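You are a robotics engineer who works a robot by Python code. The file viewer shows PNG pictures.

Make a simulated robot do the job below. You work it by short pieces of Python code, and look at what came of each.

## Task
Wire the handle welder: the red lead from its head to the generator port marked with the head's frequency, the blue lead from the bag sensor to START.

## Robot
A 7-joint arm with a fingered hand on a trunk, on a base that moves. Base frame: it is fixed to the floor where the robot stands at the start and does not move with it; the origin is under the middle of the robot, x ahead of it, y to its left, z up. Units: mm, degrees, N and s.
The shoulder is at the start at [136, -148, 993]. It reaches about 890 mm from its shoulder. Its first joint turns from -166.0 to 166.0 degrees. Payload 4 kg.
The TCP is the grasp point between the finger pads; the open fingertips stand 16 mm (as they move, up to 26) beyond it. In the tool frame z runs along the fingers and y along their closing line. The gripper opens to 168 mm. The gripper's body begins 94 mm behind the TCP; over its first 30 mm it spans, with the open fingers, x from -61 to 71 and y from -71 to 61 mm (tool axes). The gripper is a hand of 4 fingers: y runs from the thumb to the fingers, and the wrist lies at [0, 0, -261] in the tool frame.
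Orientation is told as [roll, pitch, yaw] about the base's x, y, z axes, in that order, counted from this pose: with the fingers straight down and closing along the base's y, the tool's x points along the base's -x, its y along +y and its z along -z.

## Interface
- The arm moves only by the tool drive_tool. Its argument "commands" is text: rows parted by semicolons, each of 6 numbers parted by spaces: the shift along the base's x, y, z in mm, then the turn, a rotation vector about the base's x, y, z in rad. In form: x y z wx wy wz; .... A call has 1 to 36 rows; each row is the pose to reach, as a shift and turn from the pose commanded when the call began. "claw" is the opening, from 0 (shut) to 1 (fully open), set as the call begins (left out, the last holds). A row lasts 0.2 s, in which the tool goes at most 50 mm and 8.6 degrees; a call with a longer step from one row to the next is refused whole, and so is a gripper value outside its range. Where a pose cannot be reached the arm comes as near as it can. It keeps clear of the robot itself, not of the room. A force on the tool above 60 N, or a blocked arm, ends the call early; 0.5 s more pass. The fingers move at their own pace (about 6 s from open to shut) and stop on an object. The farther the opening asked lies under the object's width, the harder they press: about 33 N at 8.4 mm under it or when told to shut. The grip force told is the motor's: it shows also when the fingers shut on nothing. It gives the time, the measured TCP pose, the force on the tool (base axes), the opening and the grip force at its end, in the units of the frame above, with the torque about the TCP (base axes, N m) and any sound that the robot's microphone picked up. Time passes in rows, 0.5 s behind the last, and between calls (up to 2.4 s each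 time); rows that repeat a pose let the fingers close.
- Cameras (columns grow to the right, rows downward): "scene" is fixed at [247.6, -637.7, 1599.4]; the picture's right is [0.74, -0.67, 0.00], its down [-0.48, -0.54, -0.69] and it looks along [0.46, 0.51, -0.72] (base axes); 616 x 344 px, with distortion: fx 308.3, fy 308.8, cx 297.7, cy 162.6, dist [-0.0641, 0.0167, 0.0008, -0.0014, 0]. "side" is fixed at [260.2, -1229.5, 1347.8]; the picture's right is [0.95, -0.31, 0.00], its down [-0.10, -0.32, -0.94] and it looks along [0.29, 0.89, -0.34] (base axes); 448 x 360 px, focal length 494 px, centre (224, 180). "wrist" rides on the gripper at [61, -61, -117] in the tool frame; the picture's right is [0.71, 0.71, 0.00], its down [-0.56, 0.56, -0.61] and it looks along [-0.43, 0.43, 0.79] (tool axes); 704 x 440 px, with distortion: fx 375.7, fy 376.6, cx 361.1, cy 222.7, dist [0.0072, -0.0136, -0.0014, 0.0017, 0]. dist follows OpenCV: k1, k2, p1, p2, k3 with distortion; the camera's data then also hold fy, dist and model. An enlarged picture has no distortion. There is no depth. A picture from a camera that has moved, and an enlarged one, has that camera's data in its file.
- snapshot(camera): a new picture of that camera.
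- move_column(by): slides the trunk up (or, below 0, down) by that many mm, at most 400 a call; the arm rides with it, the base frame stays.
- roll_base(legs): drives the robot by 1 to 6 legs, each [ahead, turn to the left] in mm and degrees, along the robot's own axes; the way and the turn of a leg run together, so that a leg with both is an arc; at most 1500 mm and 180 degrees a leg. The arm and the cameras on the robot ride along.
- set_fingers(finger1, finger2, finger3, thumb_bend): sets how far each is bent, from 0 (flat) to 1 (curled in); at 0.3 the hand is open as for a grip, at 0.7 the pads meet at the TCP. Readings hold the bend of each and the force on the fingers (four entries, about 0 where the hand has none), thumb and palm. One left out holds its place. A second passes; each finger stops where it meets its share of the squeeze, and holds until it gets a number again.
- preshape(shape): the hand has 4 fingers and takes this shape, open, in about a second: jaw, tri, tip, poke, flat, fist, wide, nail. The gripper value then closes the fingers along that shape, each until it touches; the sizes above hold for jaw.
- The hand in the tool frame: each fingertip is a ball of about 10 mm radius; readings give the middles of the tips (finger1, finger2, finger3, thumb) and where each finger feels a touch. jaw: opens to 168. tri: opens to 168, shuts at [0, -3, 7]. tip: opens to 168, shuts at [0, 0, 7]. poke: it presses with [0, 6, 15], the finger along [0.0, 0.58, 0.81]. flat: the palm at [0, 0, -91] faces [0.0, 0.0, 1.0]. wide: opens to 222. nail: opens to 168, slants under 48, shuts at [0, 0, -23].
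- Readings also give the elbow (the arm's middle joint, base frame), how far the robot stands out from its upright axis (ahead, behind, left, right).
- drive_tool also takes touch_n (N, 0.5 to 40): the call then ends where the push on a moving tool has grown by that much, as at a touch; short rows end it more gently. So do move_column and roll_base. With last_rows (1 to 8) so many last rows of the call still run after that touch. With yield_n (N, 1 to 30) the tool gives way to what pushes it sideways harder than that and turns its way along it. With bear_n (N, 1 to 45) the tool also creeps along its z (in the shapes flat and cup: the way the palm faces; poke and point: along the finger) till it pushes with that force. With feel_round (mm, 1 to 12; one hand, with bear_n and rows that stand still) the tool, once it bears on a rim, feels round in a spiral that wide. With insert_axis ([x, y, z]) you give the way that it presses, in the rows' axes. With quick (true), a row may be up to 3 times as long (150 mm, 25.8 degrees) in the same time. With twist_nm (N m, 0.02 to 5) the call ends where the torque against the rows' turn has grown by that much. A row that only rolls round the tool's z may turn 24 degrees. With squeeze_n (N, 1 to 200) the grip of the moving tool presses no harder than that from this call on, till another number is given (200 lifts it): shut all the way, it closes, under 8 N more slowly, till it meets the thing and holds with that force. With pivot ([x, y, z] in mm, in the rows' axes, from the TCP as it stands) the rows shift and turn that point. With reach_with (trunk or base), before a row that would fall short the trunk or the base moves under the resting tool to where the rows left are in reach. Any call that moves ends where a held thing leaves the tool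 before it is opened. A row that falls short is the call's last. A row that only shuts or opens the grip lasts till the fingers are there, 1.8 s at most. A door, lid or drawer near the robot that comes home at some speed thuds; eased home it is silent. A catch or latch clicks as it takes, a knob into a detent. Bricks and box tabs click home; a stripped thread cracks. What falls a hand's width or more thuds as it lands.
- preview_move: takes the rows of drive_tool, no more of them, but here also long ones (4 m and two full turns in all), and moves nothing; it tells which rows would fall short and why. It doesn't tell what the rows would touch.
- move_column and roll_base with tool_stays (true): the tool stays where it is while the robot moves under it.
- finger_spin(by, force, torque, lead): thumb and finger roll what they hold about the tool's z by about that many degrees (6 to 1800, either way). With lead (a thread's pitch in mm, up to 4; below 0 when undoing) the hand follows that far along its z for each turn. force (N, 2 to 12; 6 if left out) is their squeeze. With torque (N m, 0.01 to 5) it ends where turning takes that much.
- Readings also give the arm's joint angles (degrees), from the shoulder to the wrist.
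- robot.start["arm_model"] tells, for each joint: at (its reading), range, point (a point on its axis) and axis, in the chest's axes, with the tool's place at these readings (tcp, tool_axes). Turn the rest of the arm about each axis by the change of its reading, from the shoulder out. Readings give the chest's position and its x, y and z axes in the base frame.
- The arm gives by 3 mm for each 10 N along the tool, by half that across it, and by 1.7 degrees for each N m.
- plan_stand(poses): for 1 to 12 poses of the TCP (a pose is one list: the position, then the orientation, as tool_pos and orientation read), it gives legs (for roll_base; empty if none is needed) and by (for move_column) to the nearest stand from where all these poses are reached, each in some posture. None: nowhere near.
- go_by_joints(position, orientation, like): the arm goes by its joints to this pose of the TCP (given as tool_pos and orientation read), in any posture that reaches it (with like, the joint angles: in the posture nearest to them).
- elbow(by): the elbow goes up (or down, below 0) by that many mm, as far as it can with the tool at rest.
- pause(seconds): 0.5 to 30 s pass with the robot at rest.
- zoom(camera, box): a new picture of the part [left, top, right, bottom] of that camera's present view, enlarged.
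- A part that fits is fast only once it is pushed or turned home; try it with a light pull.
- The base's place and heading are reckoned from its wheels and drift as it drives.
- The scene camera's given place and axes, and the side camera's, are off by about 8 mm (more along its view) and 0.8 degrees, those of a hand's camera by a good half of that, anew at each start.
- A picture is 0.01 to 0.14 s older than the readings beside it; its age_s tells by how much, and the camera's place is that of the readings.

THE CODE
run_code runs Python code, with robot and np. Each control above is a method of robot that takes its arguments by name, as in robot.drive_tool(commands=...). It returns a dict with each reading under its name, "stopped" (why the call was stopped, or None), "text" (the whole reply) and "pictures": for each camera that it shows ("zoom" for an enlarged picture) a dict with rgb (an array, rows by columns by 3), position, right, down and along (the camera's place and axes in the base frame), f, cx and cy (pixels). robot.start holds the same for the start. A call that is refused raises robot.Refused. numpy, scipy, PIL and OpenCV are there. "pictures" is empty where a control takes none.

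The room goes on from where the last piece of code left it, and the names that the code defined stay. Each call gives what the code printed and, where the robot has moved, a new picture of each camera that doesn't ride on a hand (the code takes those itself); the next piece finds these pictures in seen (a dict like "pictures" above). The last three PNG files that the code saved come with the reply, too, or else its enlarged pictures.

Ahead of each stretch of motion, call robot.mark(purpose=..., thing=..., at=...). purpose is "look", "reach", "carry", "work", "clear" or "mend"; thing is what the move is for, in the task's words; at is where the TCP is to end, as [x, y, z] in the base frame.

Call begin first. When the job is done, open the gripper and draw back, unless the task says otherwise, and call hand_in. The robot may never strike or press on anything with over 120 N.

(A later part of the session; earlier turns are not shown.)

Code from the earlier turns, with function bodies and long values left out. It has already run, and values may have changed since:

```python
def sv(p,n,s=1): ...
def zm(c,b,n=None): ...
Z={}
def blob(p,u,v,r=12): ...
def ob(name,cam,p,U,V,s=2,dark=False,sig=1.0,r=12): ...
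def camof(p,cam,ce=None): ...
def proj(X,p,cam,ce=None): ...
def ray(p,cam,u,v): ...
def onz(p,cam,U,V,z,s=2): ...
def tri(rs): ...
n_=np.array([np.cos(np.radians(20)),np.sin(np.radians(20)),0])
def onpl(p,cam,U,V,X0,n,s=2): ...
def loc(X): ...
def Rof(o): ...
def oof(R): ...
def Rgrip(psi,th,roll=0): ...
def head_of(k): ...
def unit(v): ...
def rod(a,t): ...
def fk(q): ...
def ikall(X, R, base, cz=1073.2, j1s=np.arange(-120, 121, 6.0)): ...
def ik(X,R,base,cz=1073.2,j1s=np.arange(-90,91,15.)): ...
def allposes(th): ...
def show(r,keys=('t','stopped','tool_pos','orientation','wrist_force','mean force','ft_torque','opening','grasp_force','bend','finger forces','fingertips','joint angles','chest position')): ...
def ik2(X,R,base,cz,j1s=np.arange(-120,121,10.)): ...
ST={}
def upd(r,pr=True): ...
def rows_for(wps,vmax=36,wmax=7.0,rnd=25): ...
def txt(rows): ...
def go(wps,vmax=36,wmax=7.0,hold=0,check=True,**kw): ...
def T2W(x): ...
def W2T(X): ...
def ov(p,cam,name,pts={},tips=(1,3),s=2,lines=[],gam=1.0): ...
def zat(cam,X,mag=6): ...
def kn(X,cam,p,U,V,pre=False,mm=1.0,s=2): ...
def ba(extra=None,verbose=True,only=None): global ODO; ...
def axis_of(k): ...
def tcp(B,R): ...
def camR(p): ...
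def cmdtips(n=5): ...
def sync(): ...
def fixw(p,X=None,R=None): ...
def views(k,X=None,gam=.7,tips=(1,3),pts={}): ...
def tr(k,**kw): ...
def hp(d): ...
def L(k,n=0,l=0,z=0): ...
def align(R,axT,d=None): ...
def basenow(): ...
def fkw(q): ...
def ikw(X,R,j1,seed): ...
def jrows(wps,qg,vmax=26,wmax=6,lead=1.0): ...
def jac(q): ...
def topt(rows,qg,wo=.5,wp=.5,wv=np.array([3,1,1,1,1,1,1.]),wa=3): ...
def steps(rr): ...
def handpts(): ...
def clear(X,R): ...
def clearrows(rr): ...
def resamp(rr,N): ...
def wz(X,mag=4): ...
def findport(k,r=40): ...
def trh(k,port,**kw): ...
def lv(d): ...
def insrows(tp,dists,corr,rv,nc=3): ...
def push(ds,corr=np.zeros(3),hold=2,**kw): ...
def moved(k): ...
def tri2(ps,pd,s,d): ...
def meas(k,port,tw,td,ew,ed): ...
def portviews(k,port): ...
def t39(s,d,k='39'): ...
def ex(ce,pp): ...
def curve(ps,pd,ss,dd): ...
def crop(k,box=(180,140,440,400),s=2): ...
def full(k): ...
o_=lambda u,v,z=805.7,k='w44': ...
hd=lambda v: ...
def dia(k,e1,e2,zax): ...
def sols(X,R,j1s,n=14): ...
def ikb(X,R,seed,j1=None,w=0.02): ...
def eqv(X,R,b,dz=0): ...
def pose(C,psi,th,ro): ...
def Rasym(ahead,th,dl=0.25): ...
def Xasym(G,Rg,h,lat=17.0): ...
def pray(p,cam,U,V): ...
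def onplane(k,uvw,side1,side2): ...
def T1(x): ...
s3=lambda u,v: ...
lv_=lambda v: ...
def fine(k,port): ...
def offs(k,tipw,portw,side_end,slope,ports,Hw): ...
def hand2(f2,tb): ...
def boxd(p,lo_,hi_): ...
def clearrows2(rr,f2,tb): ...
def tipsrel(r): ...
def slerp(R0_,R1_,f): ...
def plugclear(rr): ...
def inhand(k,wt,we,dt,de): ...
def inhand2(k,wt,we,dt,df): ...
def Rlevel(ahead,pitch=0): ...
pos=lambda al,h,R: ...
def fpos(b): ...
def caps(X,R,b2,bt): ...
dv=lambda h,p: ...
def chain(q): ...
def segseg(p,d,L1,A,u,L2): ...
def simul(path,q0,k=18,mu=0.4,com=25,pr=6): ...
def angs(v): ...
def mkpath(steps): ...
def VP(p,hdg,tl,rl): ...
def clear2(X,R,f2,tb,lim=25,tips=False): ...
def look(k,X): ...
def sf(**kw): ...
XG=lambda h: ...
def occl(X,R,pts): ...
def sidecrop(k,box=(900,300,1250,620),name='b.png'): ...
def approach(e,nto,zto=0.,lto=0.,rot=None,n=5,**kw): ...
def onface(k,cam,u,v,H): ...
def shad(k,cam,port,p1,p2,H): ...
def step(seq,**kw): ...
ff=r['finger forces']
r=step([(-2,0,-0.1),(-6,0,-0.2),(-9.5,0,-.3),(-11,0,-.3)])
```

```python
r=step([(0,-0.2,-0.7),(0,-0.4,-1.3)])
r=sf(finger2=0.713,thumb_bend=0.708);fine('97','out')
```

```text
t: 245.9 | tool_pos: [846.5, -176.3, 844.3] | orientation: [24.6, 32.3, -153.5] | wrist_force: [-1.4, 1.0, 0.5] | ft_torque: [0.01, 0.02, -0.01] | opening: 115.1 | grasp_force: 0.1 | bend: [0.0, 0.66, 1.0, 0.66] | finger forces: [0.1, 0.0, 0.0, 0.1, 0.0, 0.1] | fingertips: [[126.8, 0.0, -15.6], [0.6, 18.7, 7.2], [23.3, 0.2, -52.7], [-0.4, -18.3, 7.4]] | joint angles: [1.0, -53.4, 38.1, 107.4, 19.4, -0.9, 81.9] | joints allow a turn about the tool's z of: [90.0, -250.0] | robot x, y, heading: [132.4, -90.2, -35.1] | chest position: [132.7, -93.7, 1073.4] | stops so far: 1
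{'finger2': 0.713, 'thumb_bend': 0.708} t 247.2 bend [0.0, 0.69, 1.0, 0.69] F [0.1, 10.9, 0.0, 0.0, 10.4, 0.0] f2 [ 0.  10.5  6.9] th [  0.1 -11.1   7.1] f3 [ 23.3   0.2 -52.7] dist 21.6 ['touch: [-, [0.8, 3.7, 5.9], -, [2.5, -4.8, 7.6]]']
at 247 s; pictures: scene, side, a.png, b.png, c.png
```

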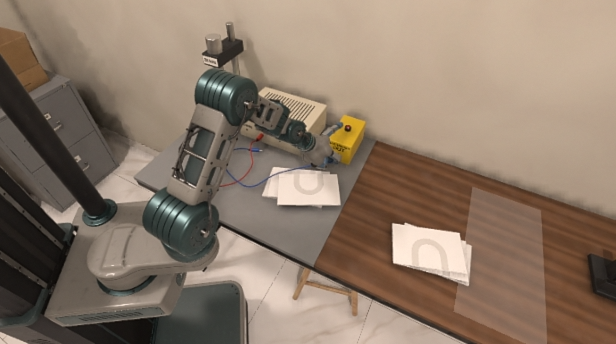

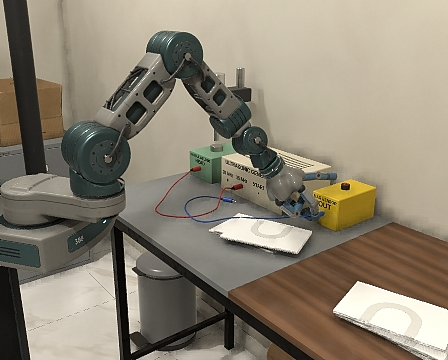

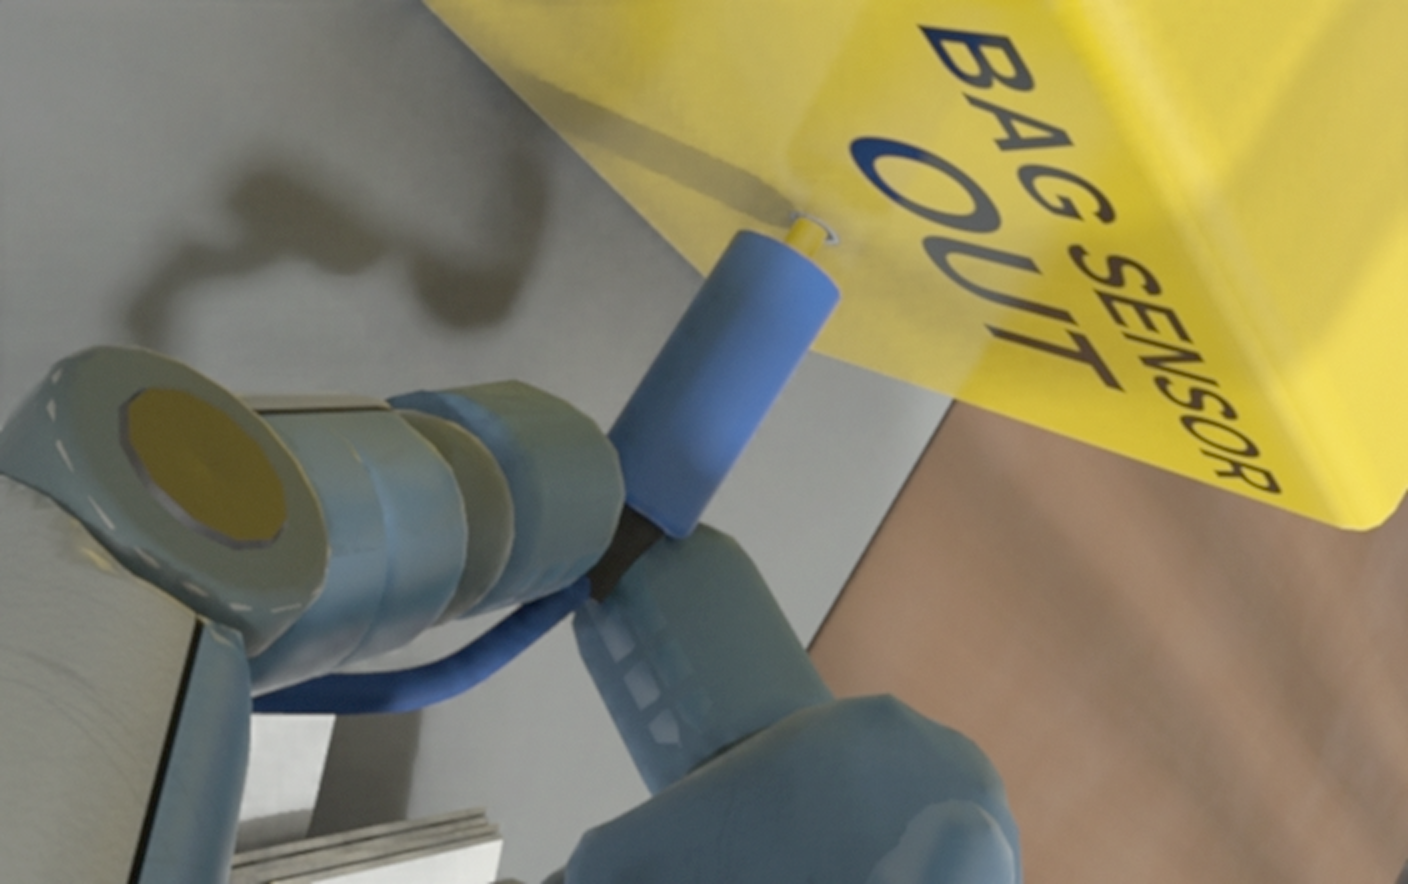

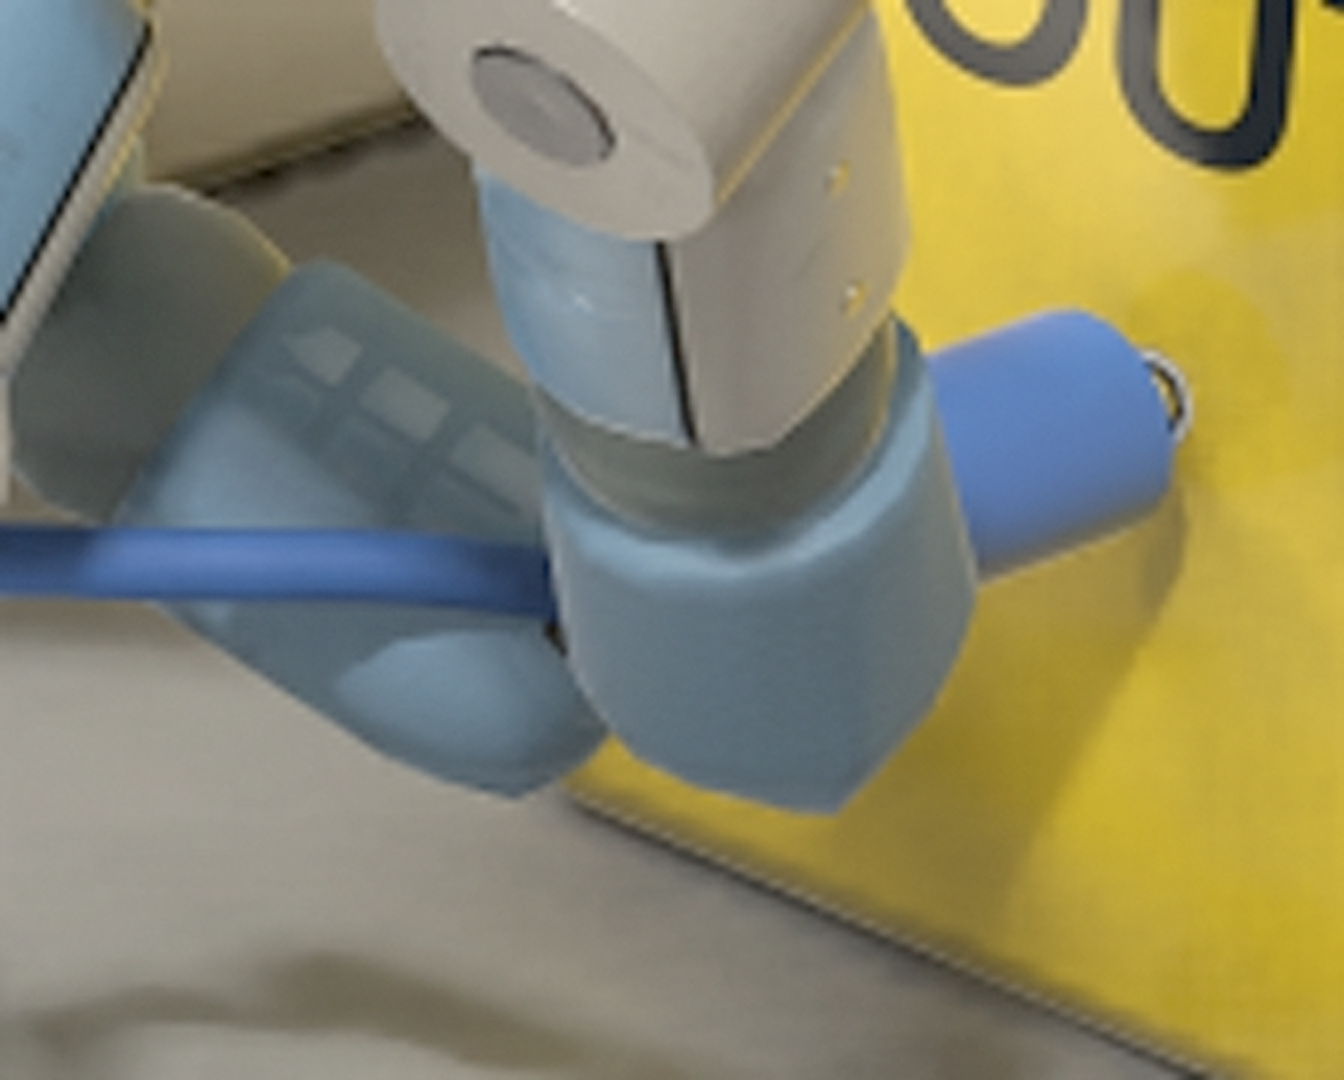

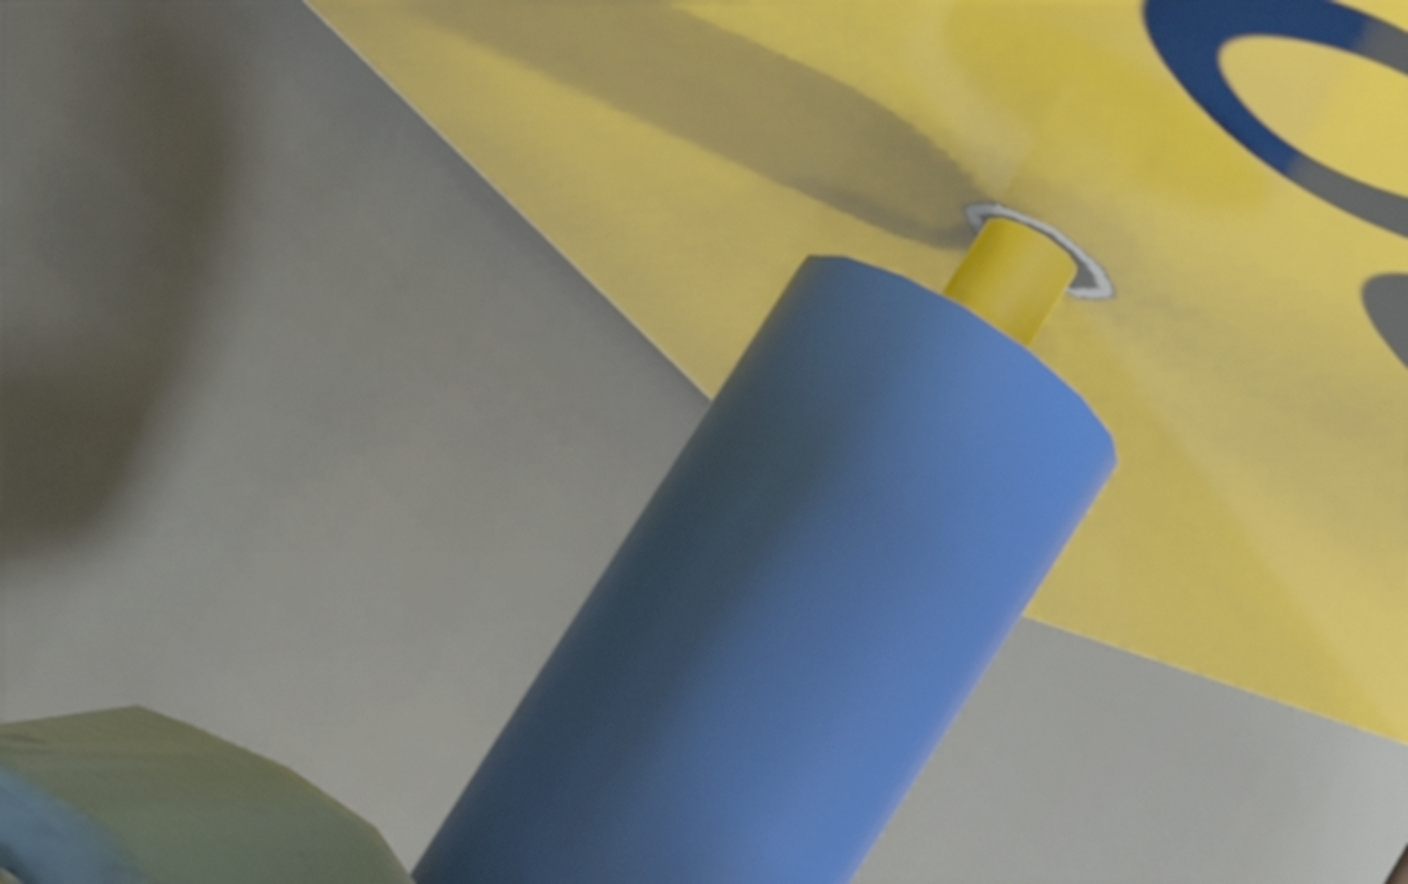

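```python
robot.mark(purpose='work',thing='blue lead',at=[float(v) for v in np.round(ST['X']+8*n_)])
r=step([(1,0,0.3),(2.2,0,0.6),(3.4,0,0.7),(4.6,0,.7),(5.8,0,.7),(7,0,.7),(8,0,.7),(8,0,.7),(8,0,.7)],touch_n=22)
fine('98','out')
```

```text
t: 249.6 | tool_pos: [848.4, -178.2, 844.2] | orientation: [24.5, 31.6, -153.7] | wrist_force: [-10.6, -3.3, 0.6] | mean force: [-11.35, -3.21, -0.07] | ft_torque: [-0.04, 0.04, 0.06] | opening: 113.8 | grasp_force: 11.3 | bend: [0.0, 0.69, 1.0, 0.69] | finger forces: [0.1, 10.3, 0.1, 0.1, 13.3, 0.0] | fingertips: [[126.8, 0.0, -15.6], [0.0, 10.5, 6.9], [23.3, 0.2, -52.7], [-0.2, -11.1, 6.1]] | touch: [-, [0.7, 3.5, 6.8], -, [3.1, -6.0, 7.4]] | joint angles: [0.5, -52.7, 38.8, 106.3, 19.4, 0.2, 81.5] | joints allow a turn about the tool's z of: [90.0, -250.0] | robot x, y, heading: [132.4, -90.2, -35.1] | chest position: [130.9, -93.2, 1073.4] | stops so far: 1
at 250 s; pictures: scene, side, a.png, b.png, c.png
```

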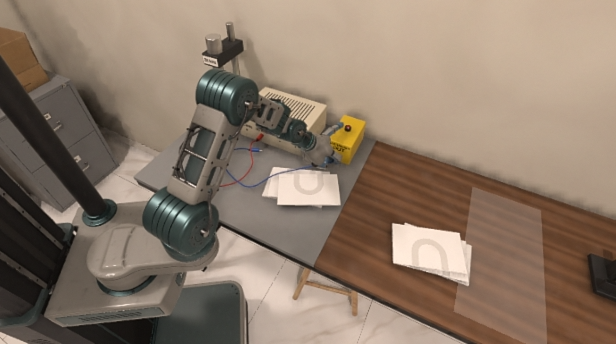

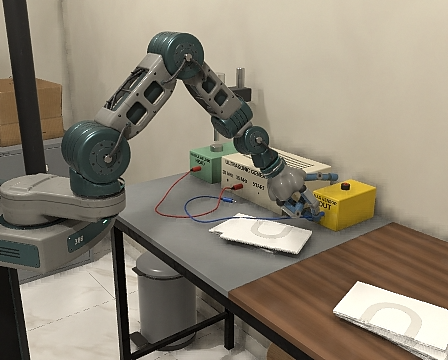

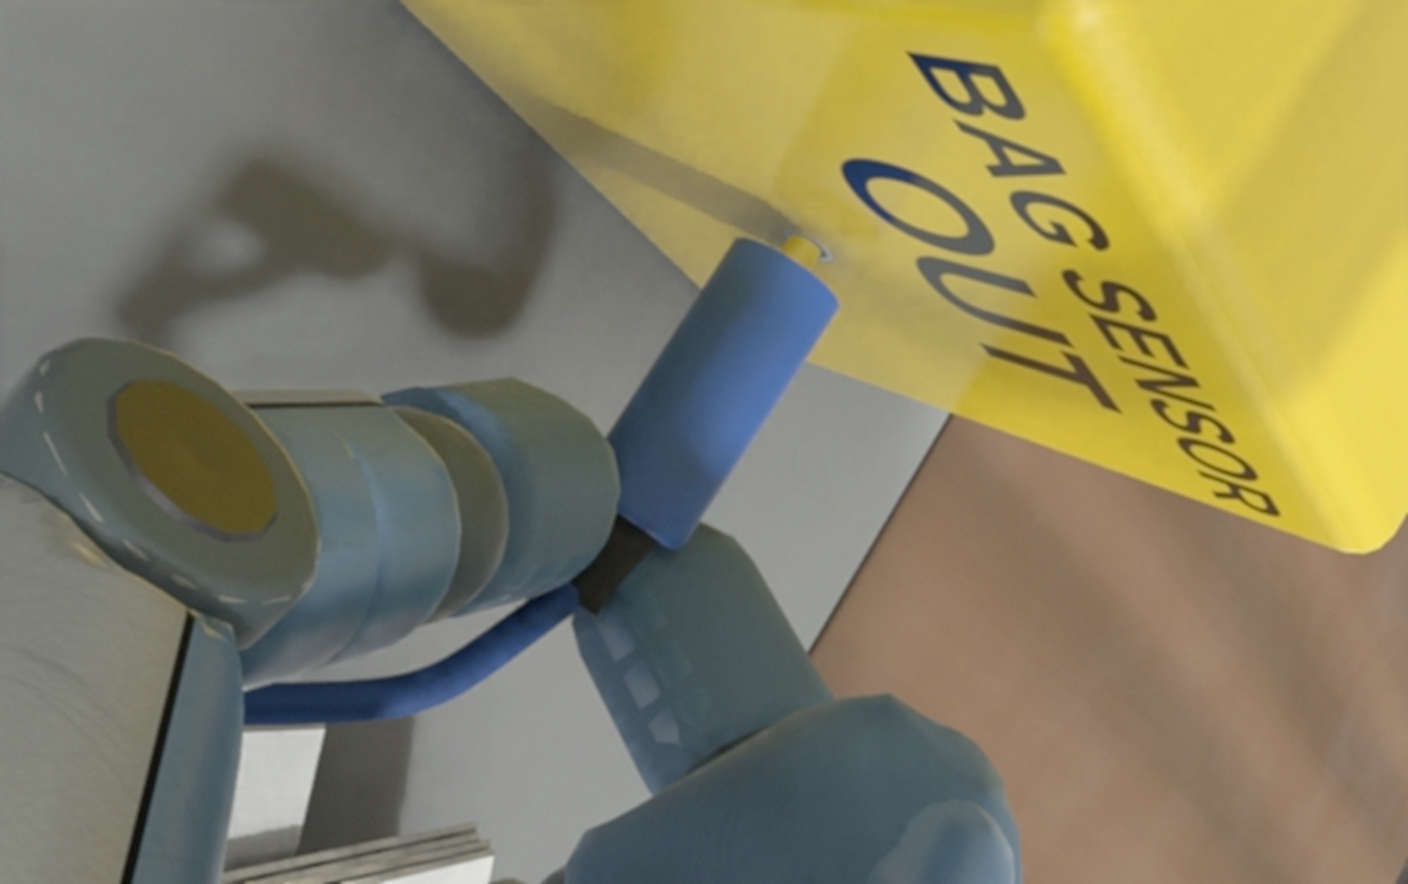

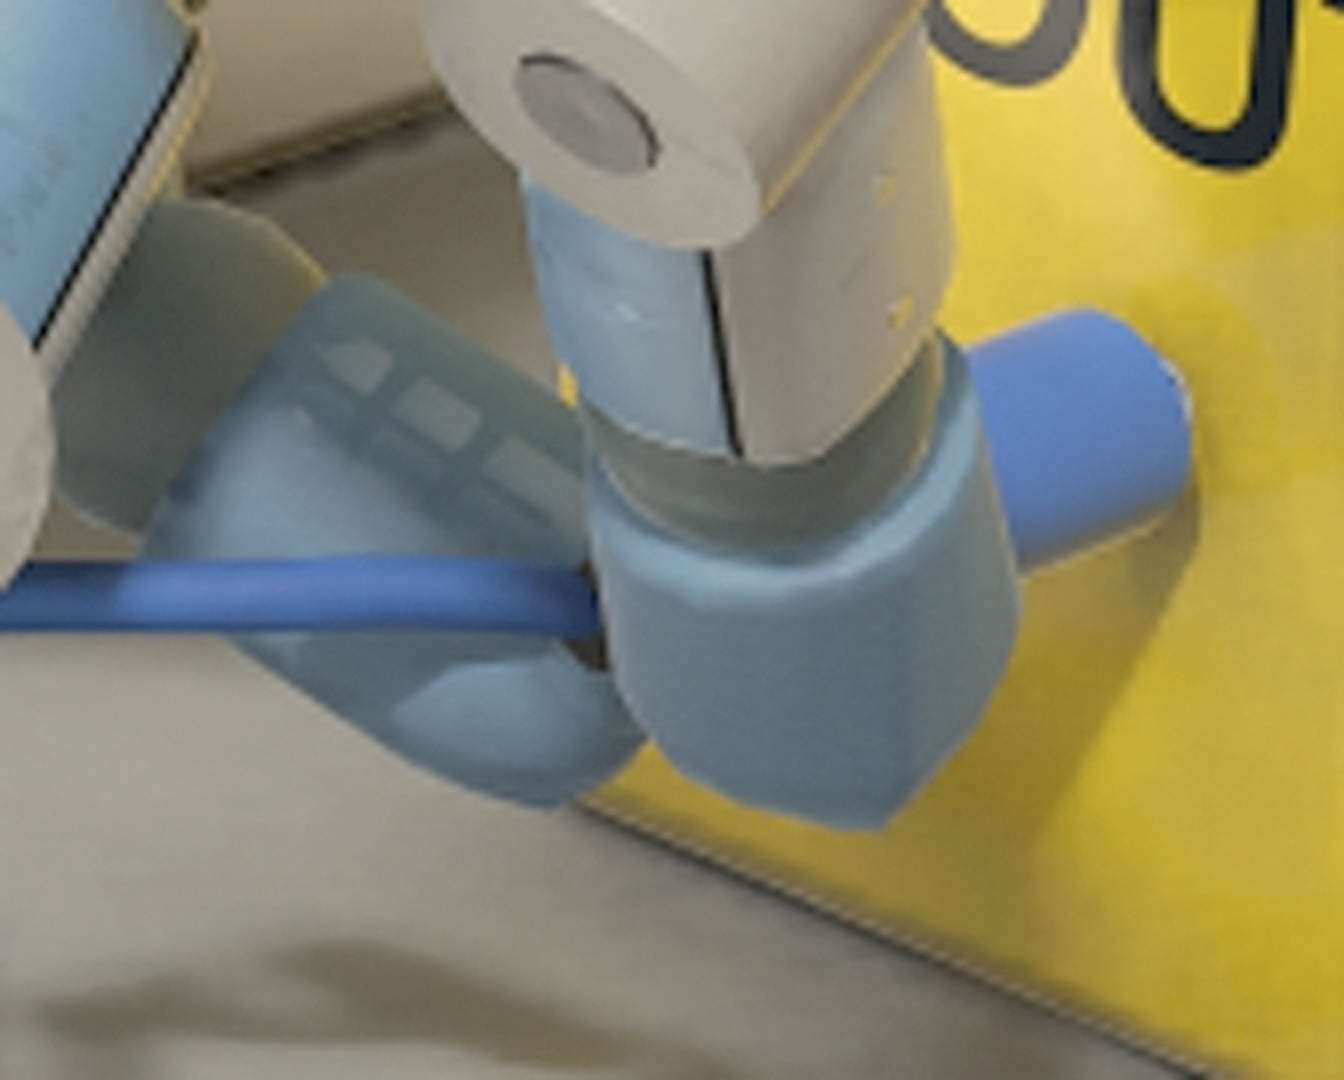

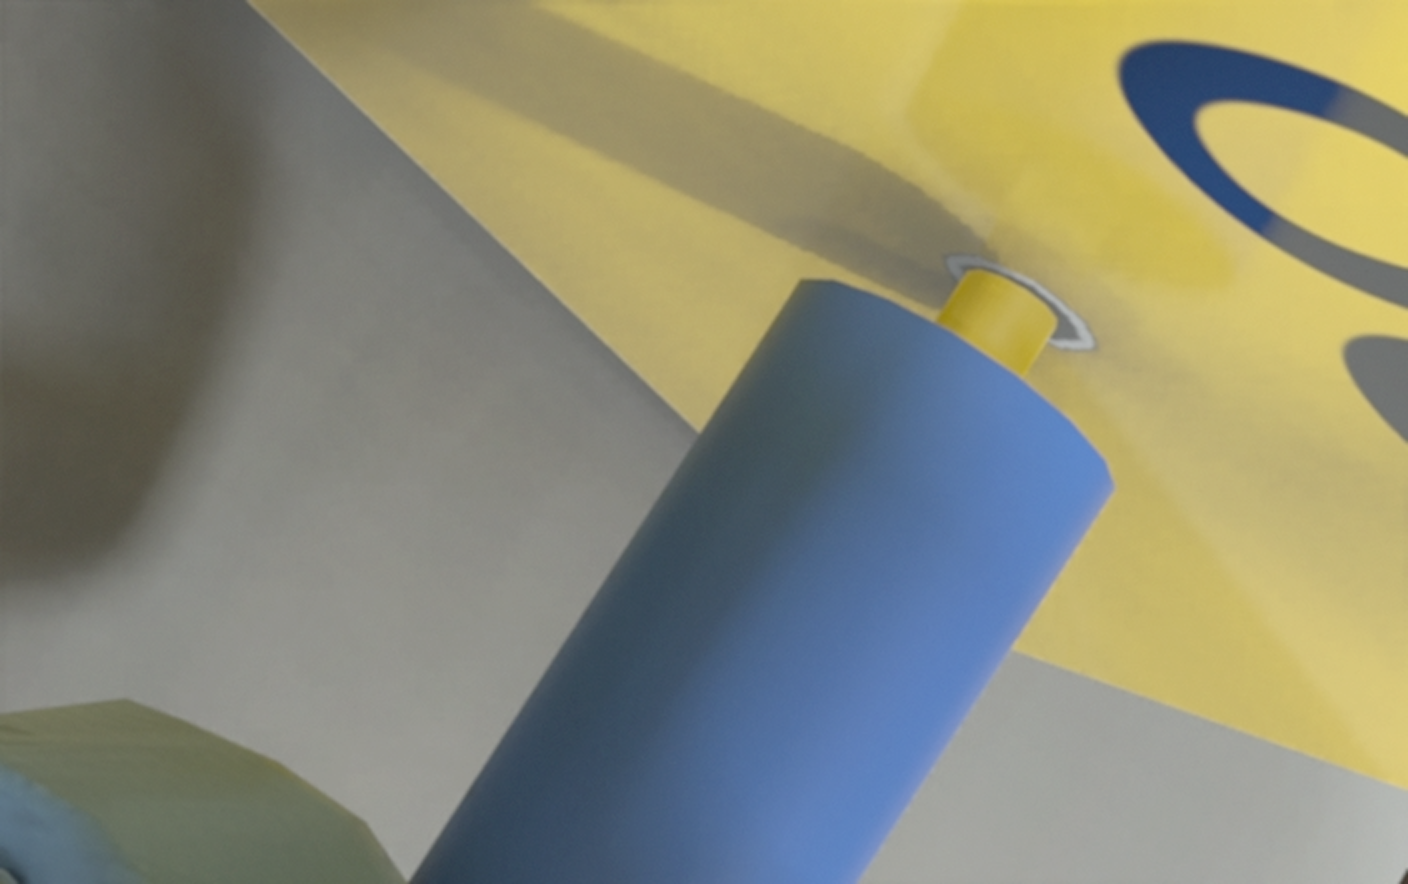

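```python
print(lv(np.array(ST['r']['tool_pos'])-ST['X']))
r=step([(0.6,0.6,0.2),(1.6,1.2,0.4),(2.8,1.6,0.5),(4,1.9,.6),(5.2,2.1,.6),(6.4,2.2,.6),(7.6,2.2,.6),(7.6,2.2,.6),(7.6,2.2,.6)],touch_n=11)
fine('99','out')
```

```text
[-5.75 -1.31  0.02]
t: 251.9 | tool_pos: [853.4, -174.8, 843.5] | orientation: [24.6, 31.4, -153.7] | wrist_force: [-16.0, -5.5, -0.2] | mean force: [-15.47, -4.48, -0.26] | ft_torque: [-0.02, 0.08, 0.07] | opening: 113.8 | grasp_force: 11.8 | bend: [0.0, 0.69, 1.0, 0.7] | finger forces: [0.0, 9.0, 0.0, 0.1, 15.3, 0.0] | fingertips: [[126.8, 0.0, -15.6], [0.2, 11.7, 6.3], [23.3, 0.2, -52.7], [0.6, -9.8, 7.1]] | touch: [-, [0.4, 6.0, 7.1], -, [4.2, -4.5, 8.8]] | joint angles: [-0.3, -52.1, 39.3, 105.0, 19.6, 1.2, 81.4] | joints allow a turn about the tool's z of: [90.0, -250.0] | robot x, y, heading: [132.4, -90.2, -35.1] | chest position: [130.4, -93.3, 1073.4] | heard: snap | stops so far: 1
at 252 s; pictures: scene, side, a.png, b.png, c.png
```

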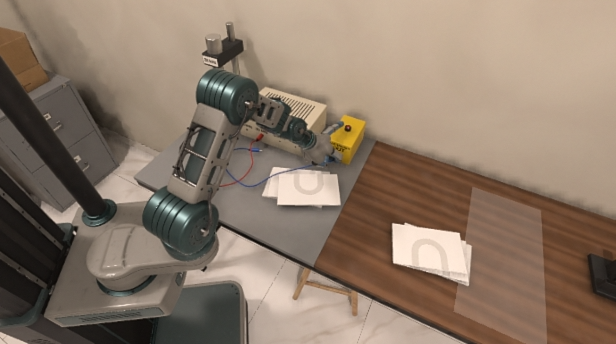

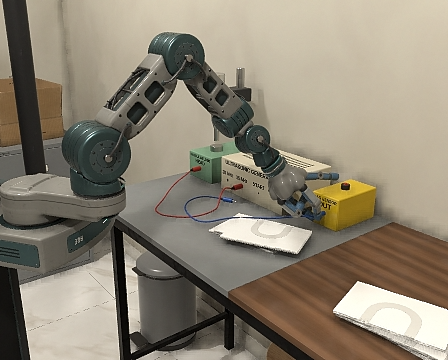

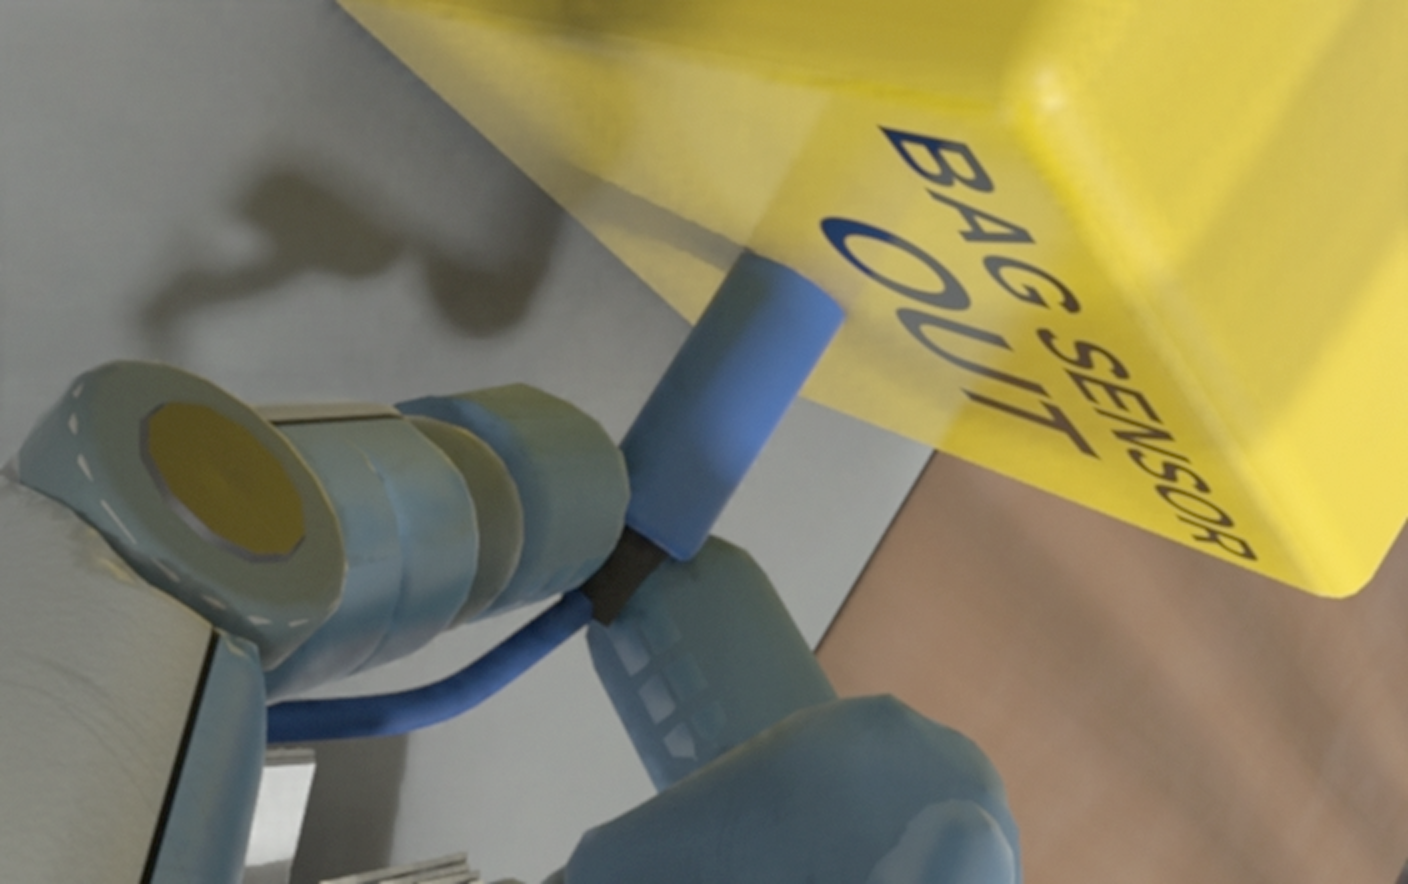

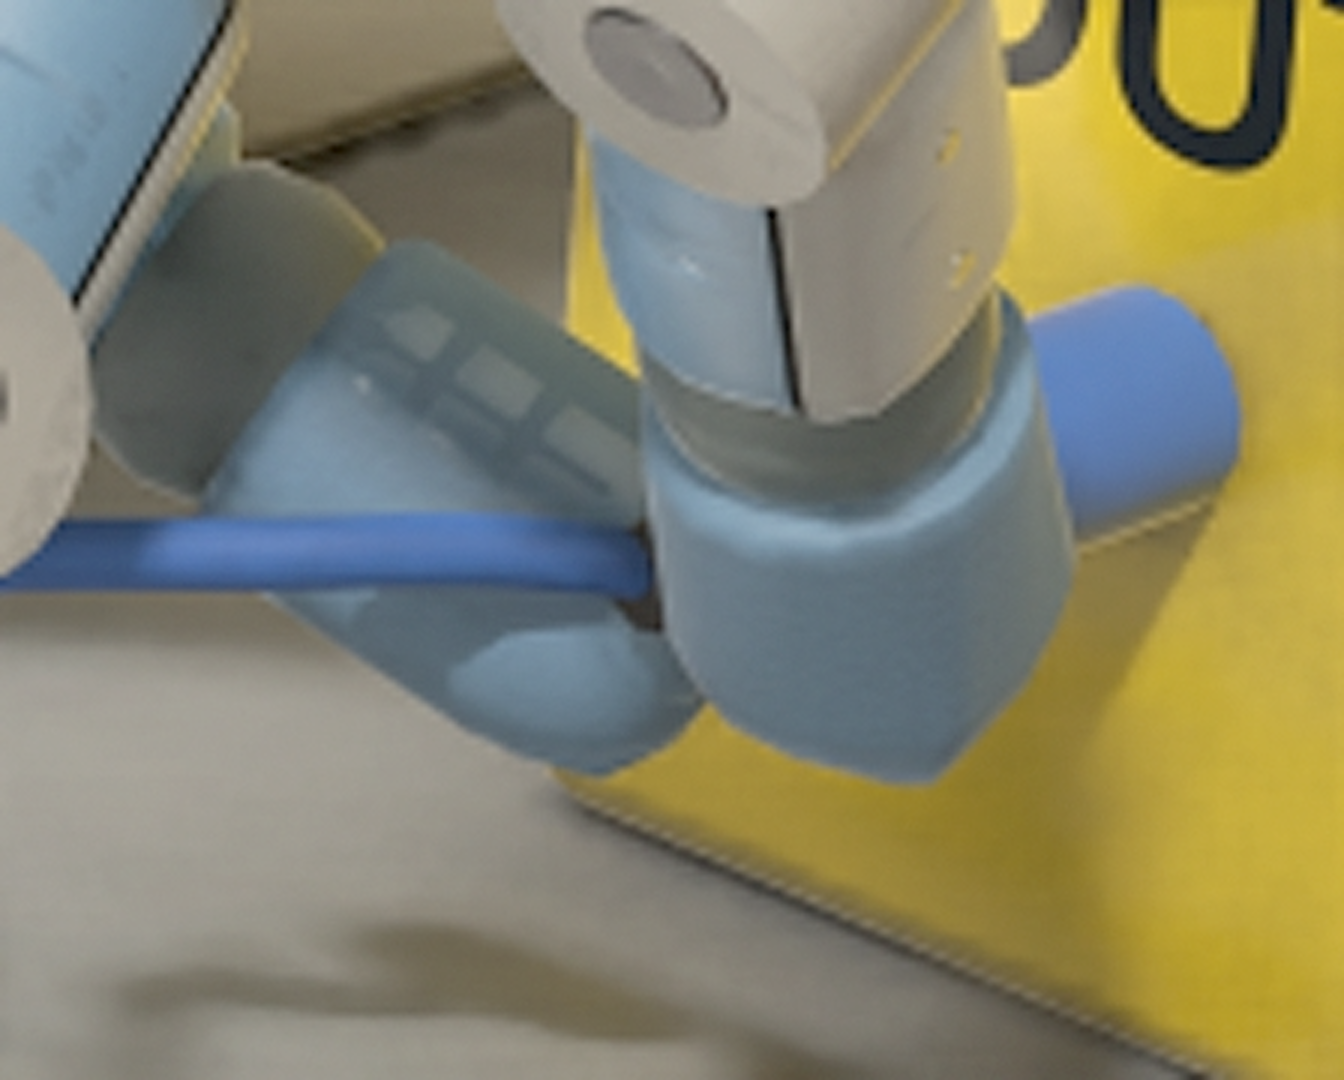

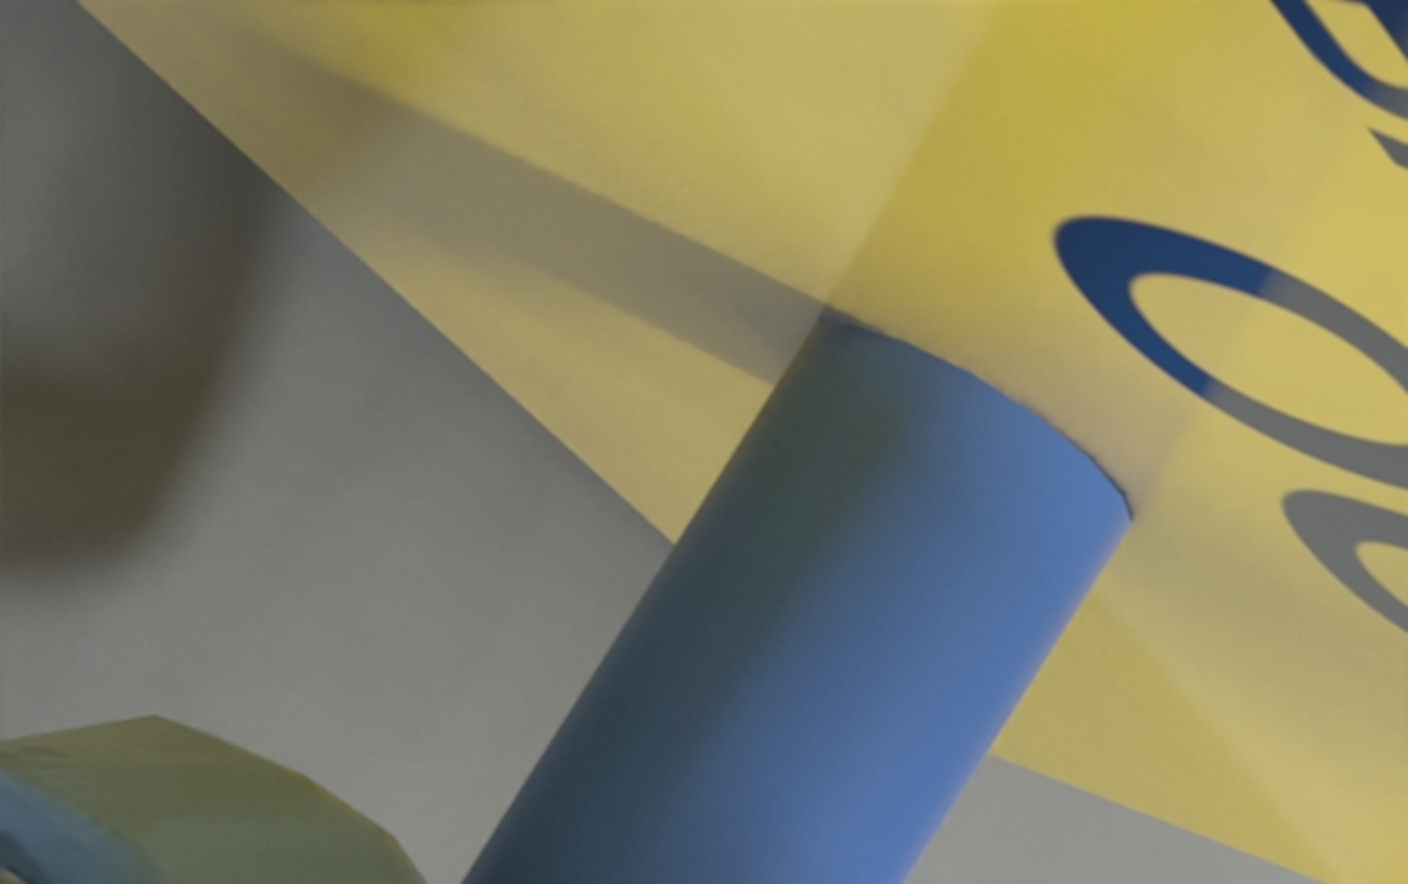

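```python
print(lv(np.array(ST['r']['tool_pos'])-ST['X']))
r=step([(-2,-0.5,0),(-4.5,-1.1,-0.2),(-7,-1.7,-0.3),(-9,-2.1,-0.4),(-10.3,-2.3,-.4),(-10.3,-2.3,-.4),(-10.3,-2.3,-.4)])
fine('100','out')
```

```text
[-7.25 -1.85 -1.21]
t: 253.4 | tool_pos: [850.9, -175.1, 843.8] | orientation: [24.7, 32.2, -153.3] | wrist_force: [-1.6, 0.1, 0.7] | mean force: [-2.03, -0.21, 0.39] | ft_torque: [-0.02, 0.03, 0.05] | opening: 114.2 | grasp_force: 8.1 | bend: [0.0, 0.69, 1.0, 0.7] | finger forces: [0.0, 6.7, 0.1, 0.0, 9.3, 0.0] | fingertips: [[126.8, 0.0, -15.6], [0.5, 11.1, 6.8], [23.3, 0.2, -52.7], [0.1, -9.7, 7.2]] | touch: [-, [0.2, 3.8, 6.8], -, [4.0, -4.8, 10.3]] | joint angles: [0.4, -52.7, 38.6, 106.4, 19.3, -0.3, 81.5] | joints allow a turn about the tool's z of: [90.0, -250.0] | robot x, y, heading: [132.4, -90.3, -35.1] | chest position: [131.2, -91.4, 1072.2] | stops so far: 1
at 253 s; pictures: scene, side, a.png, b.png, c.png
```

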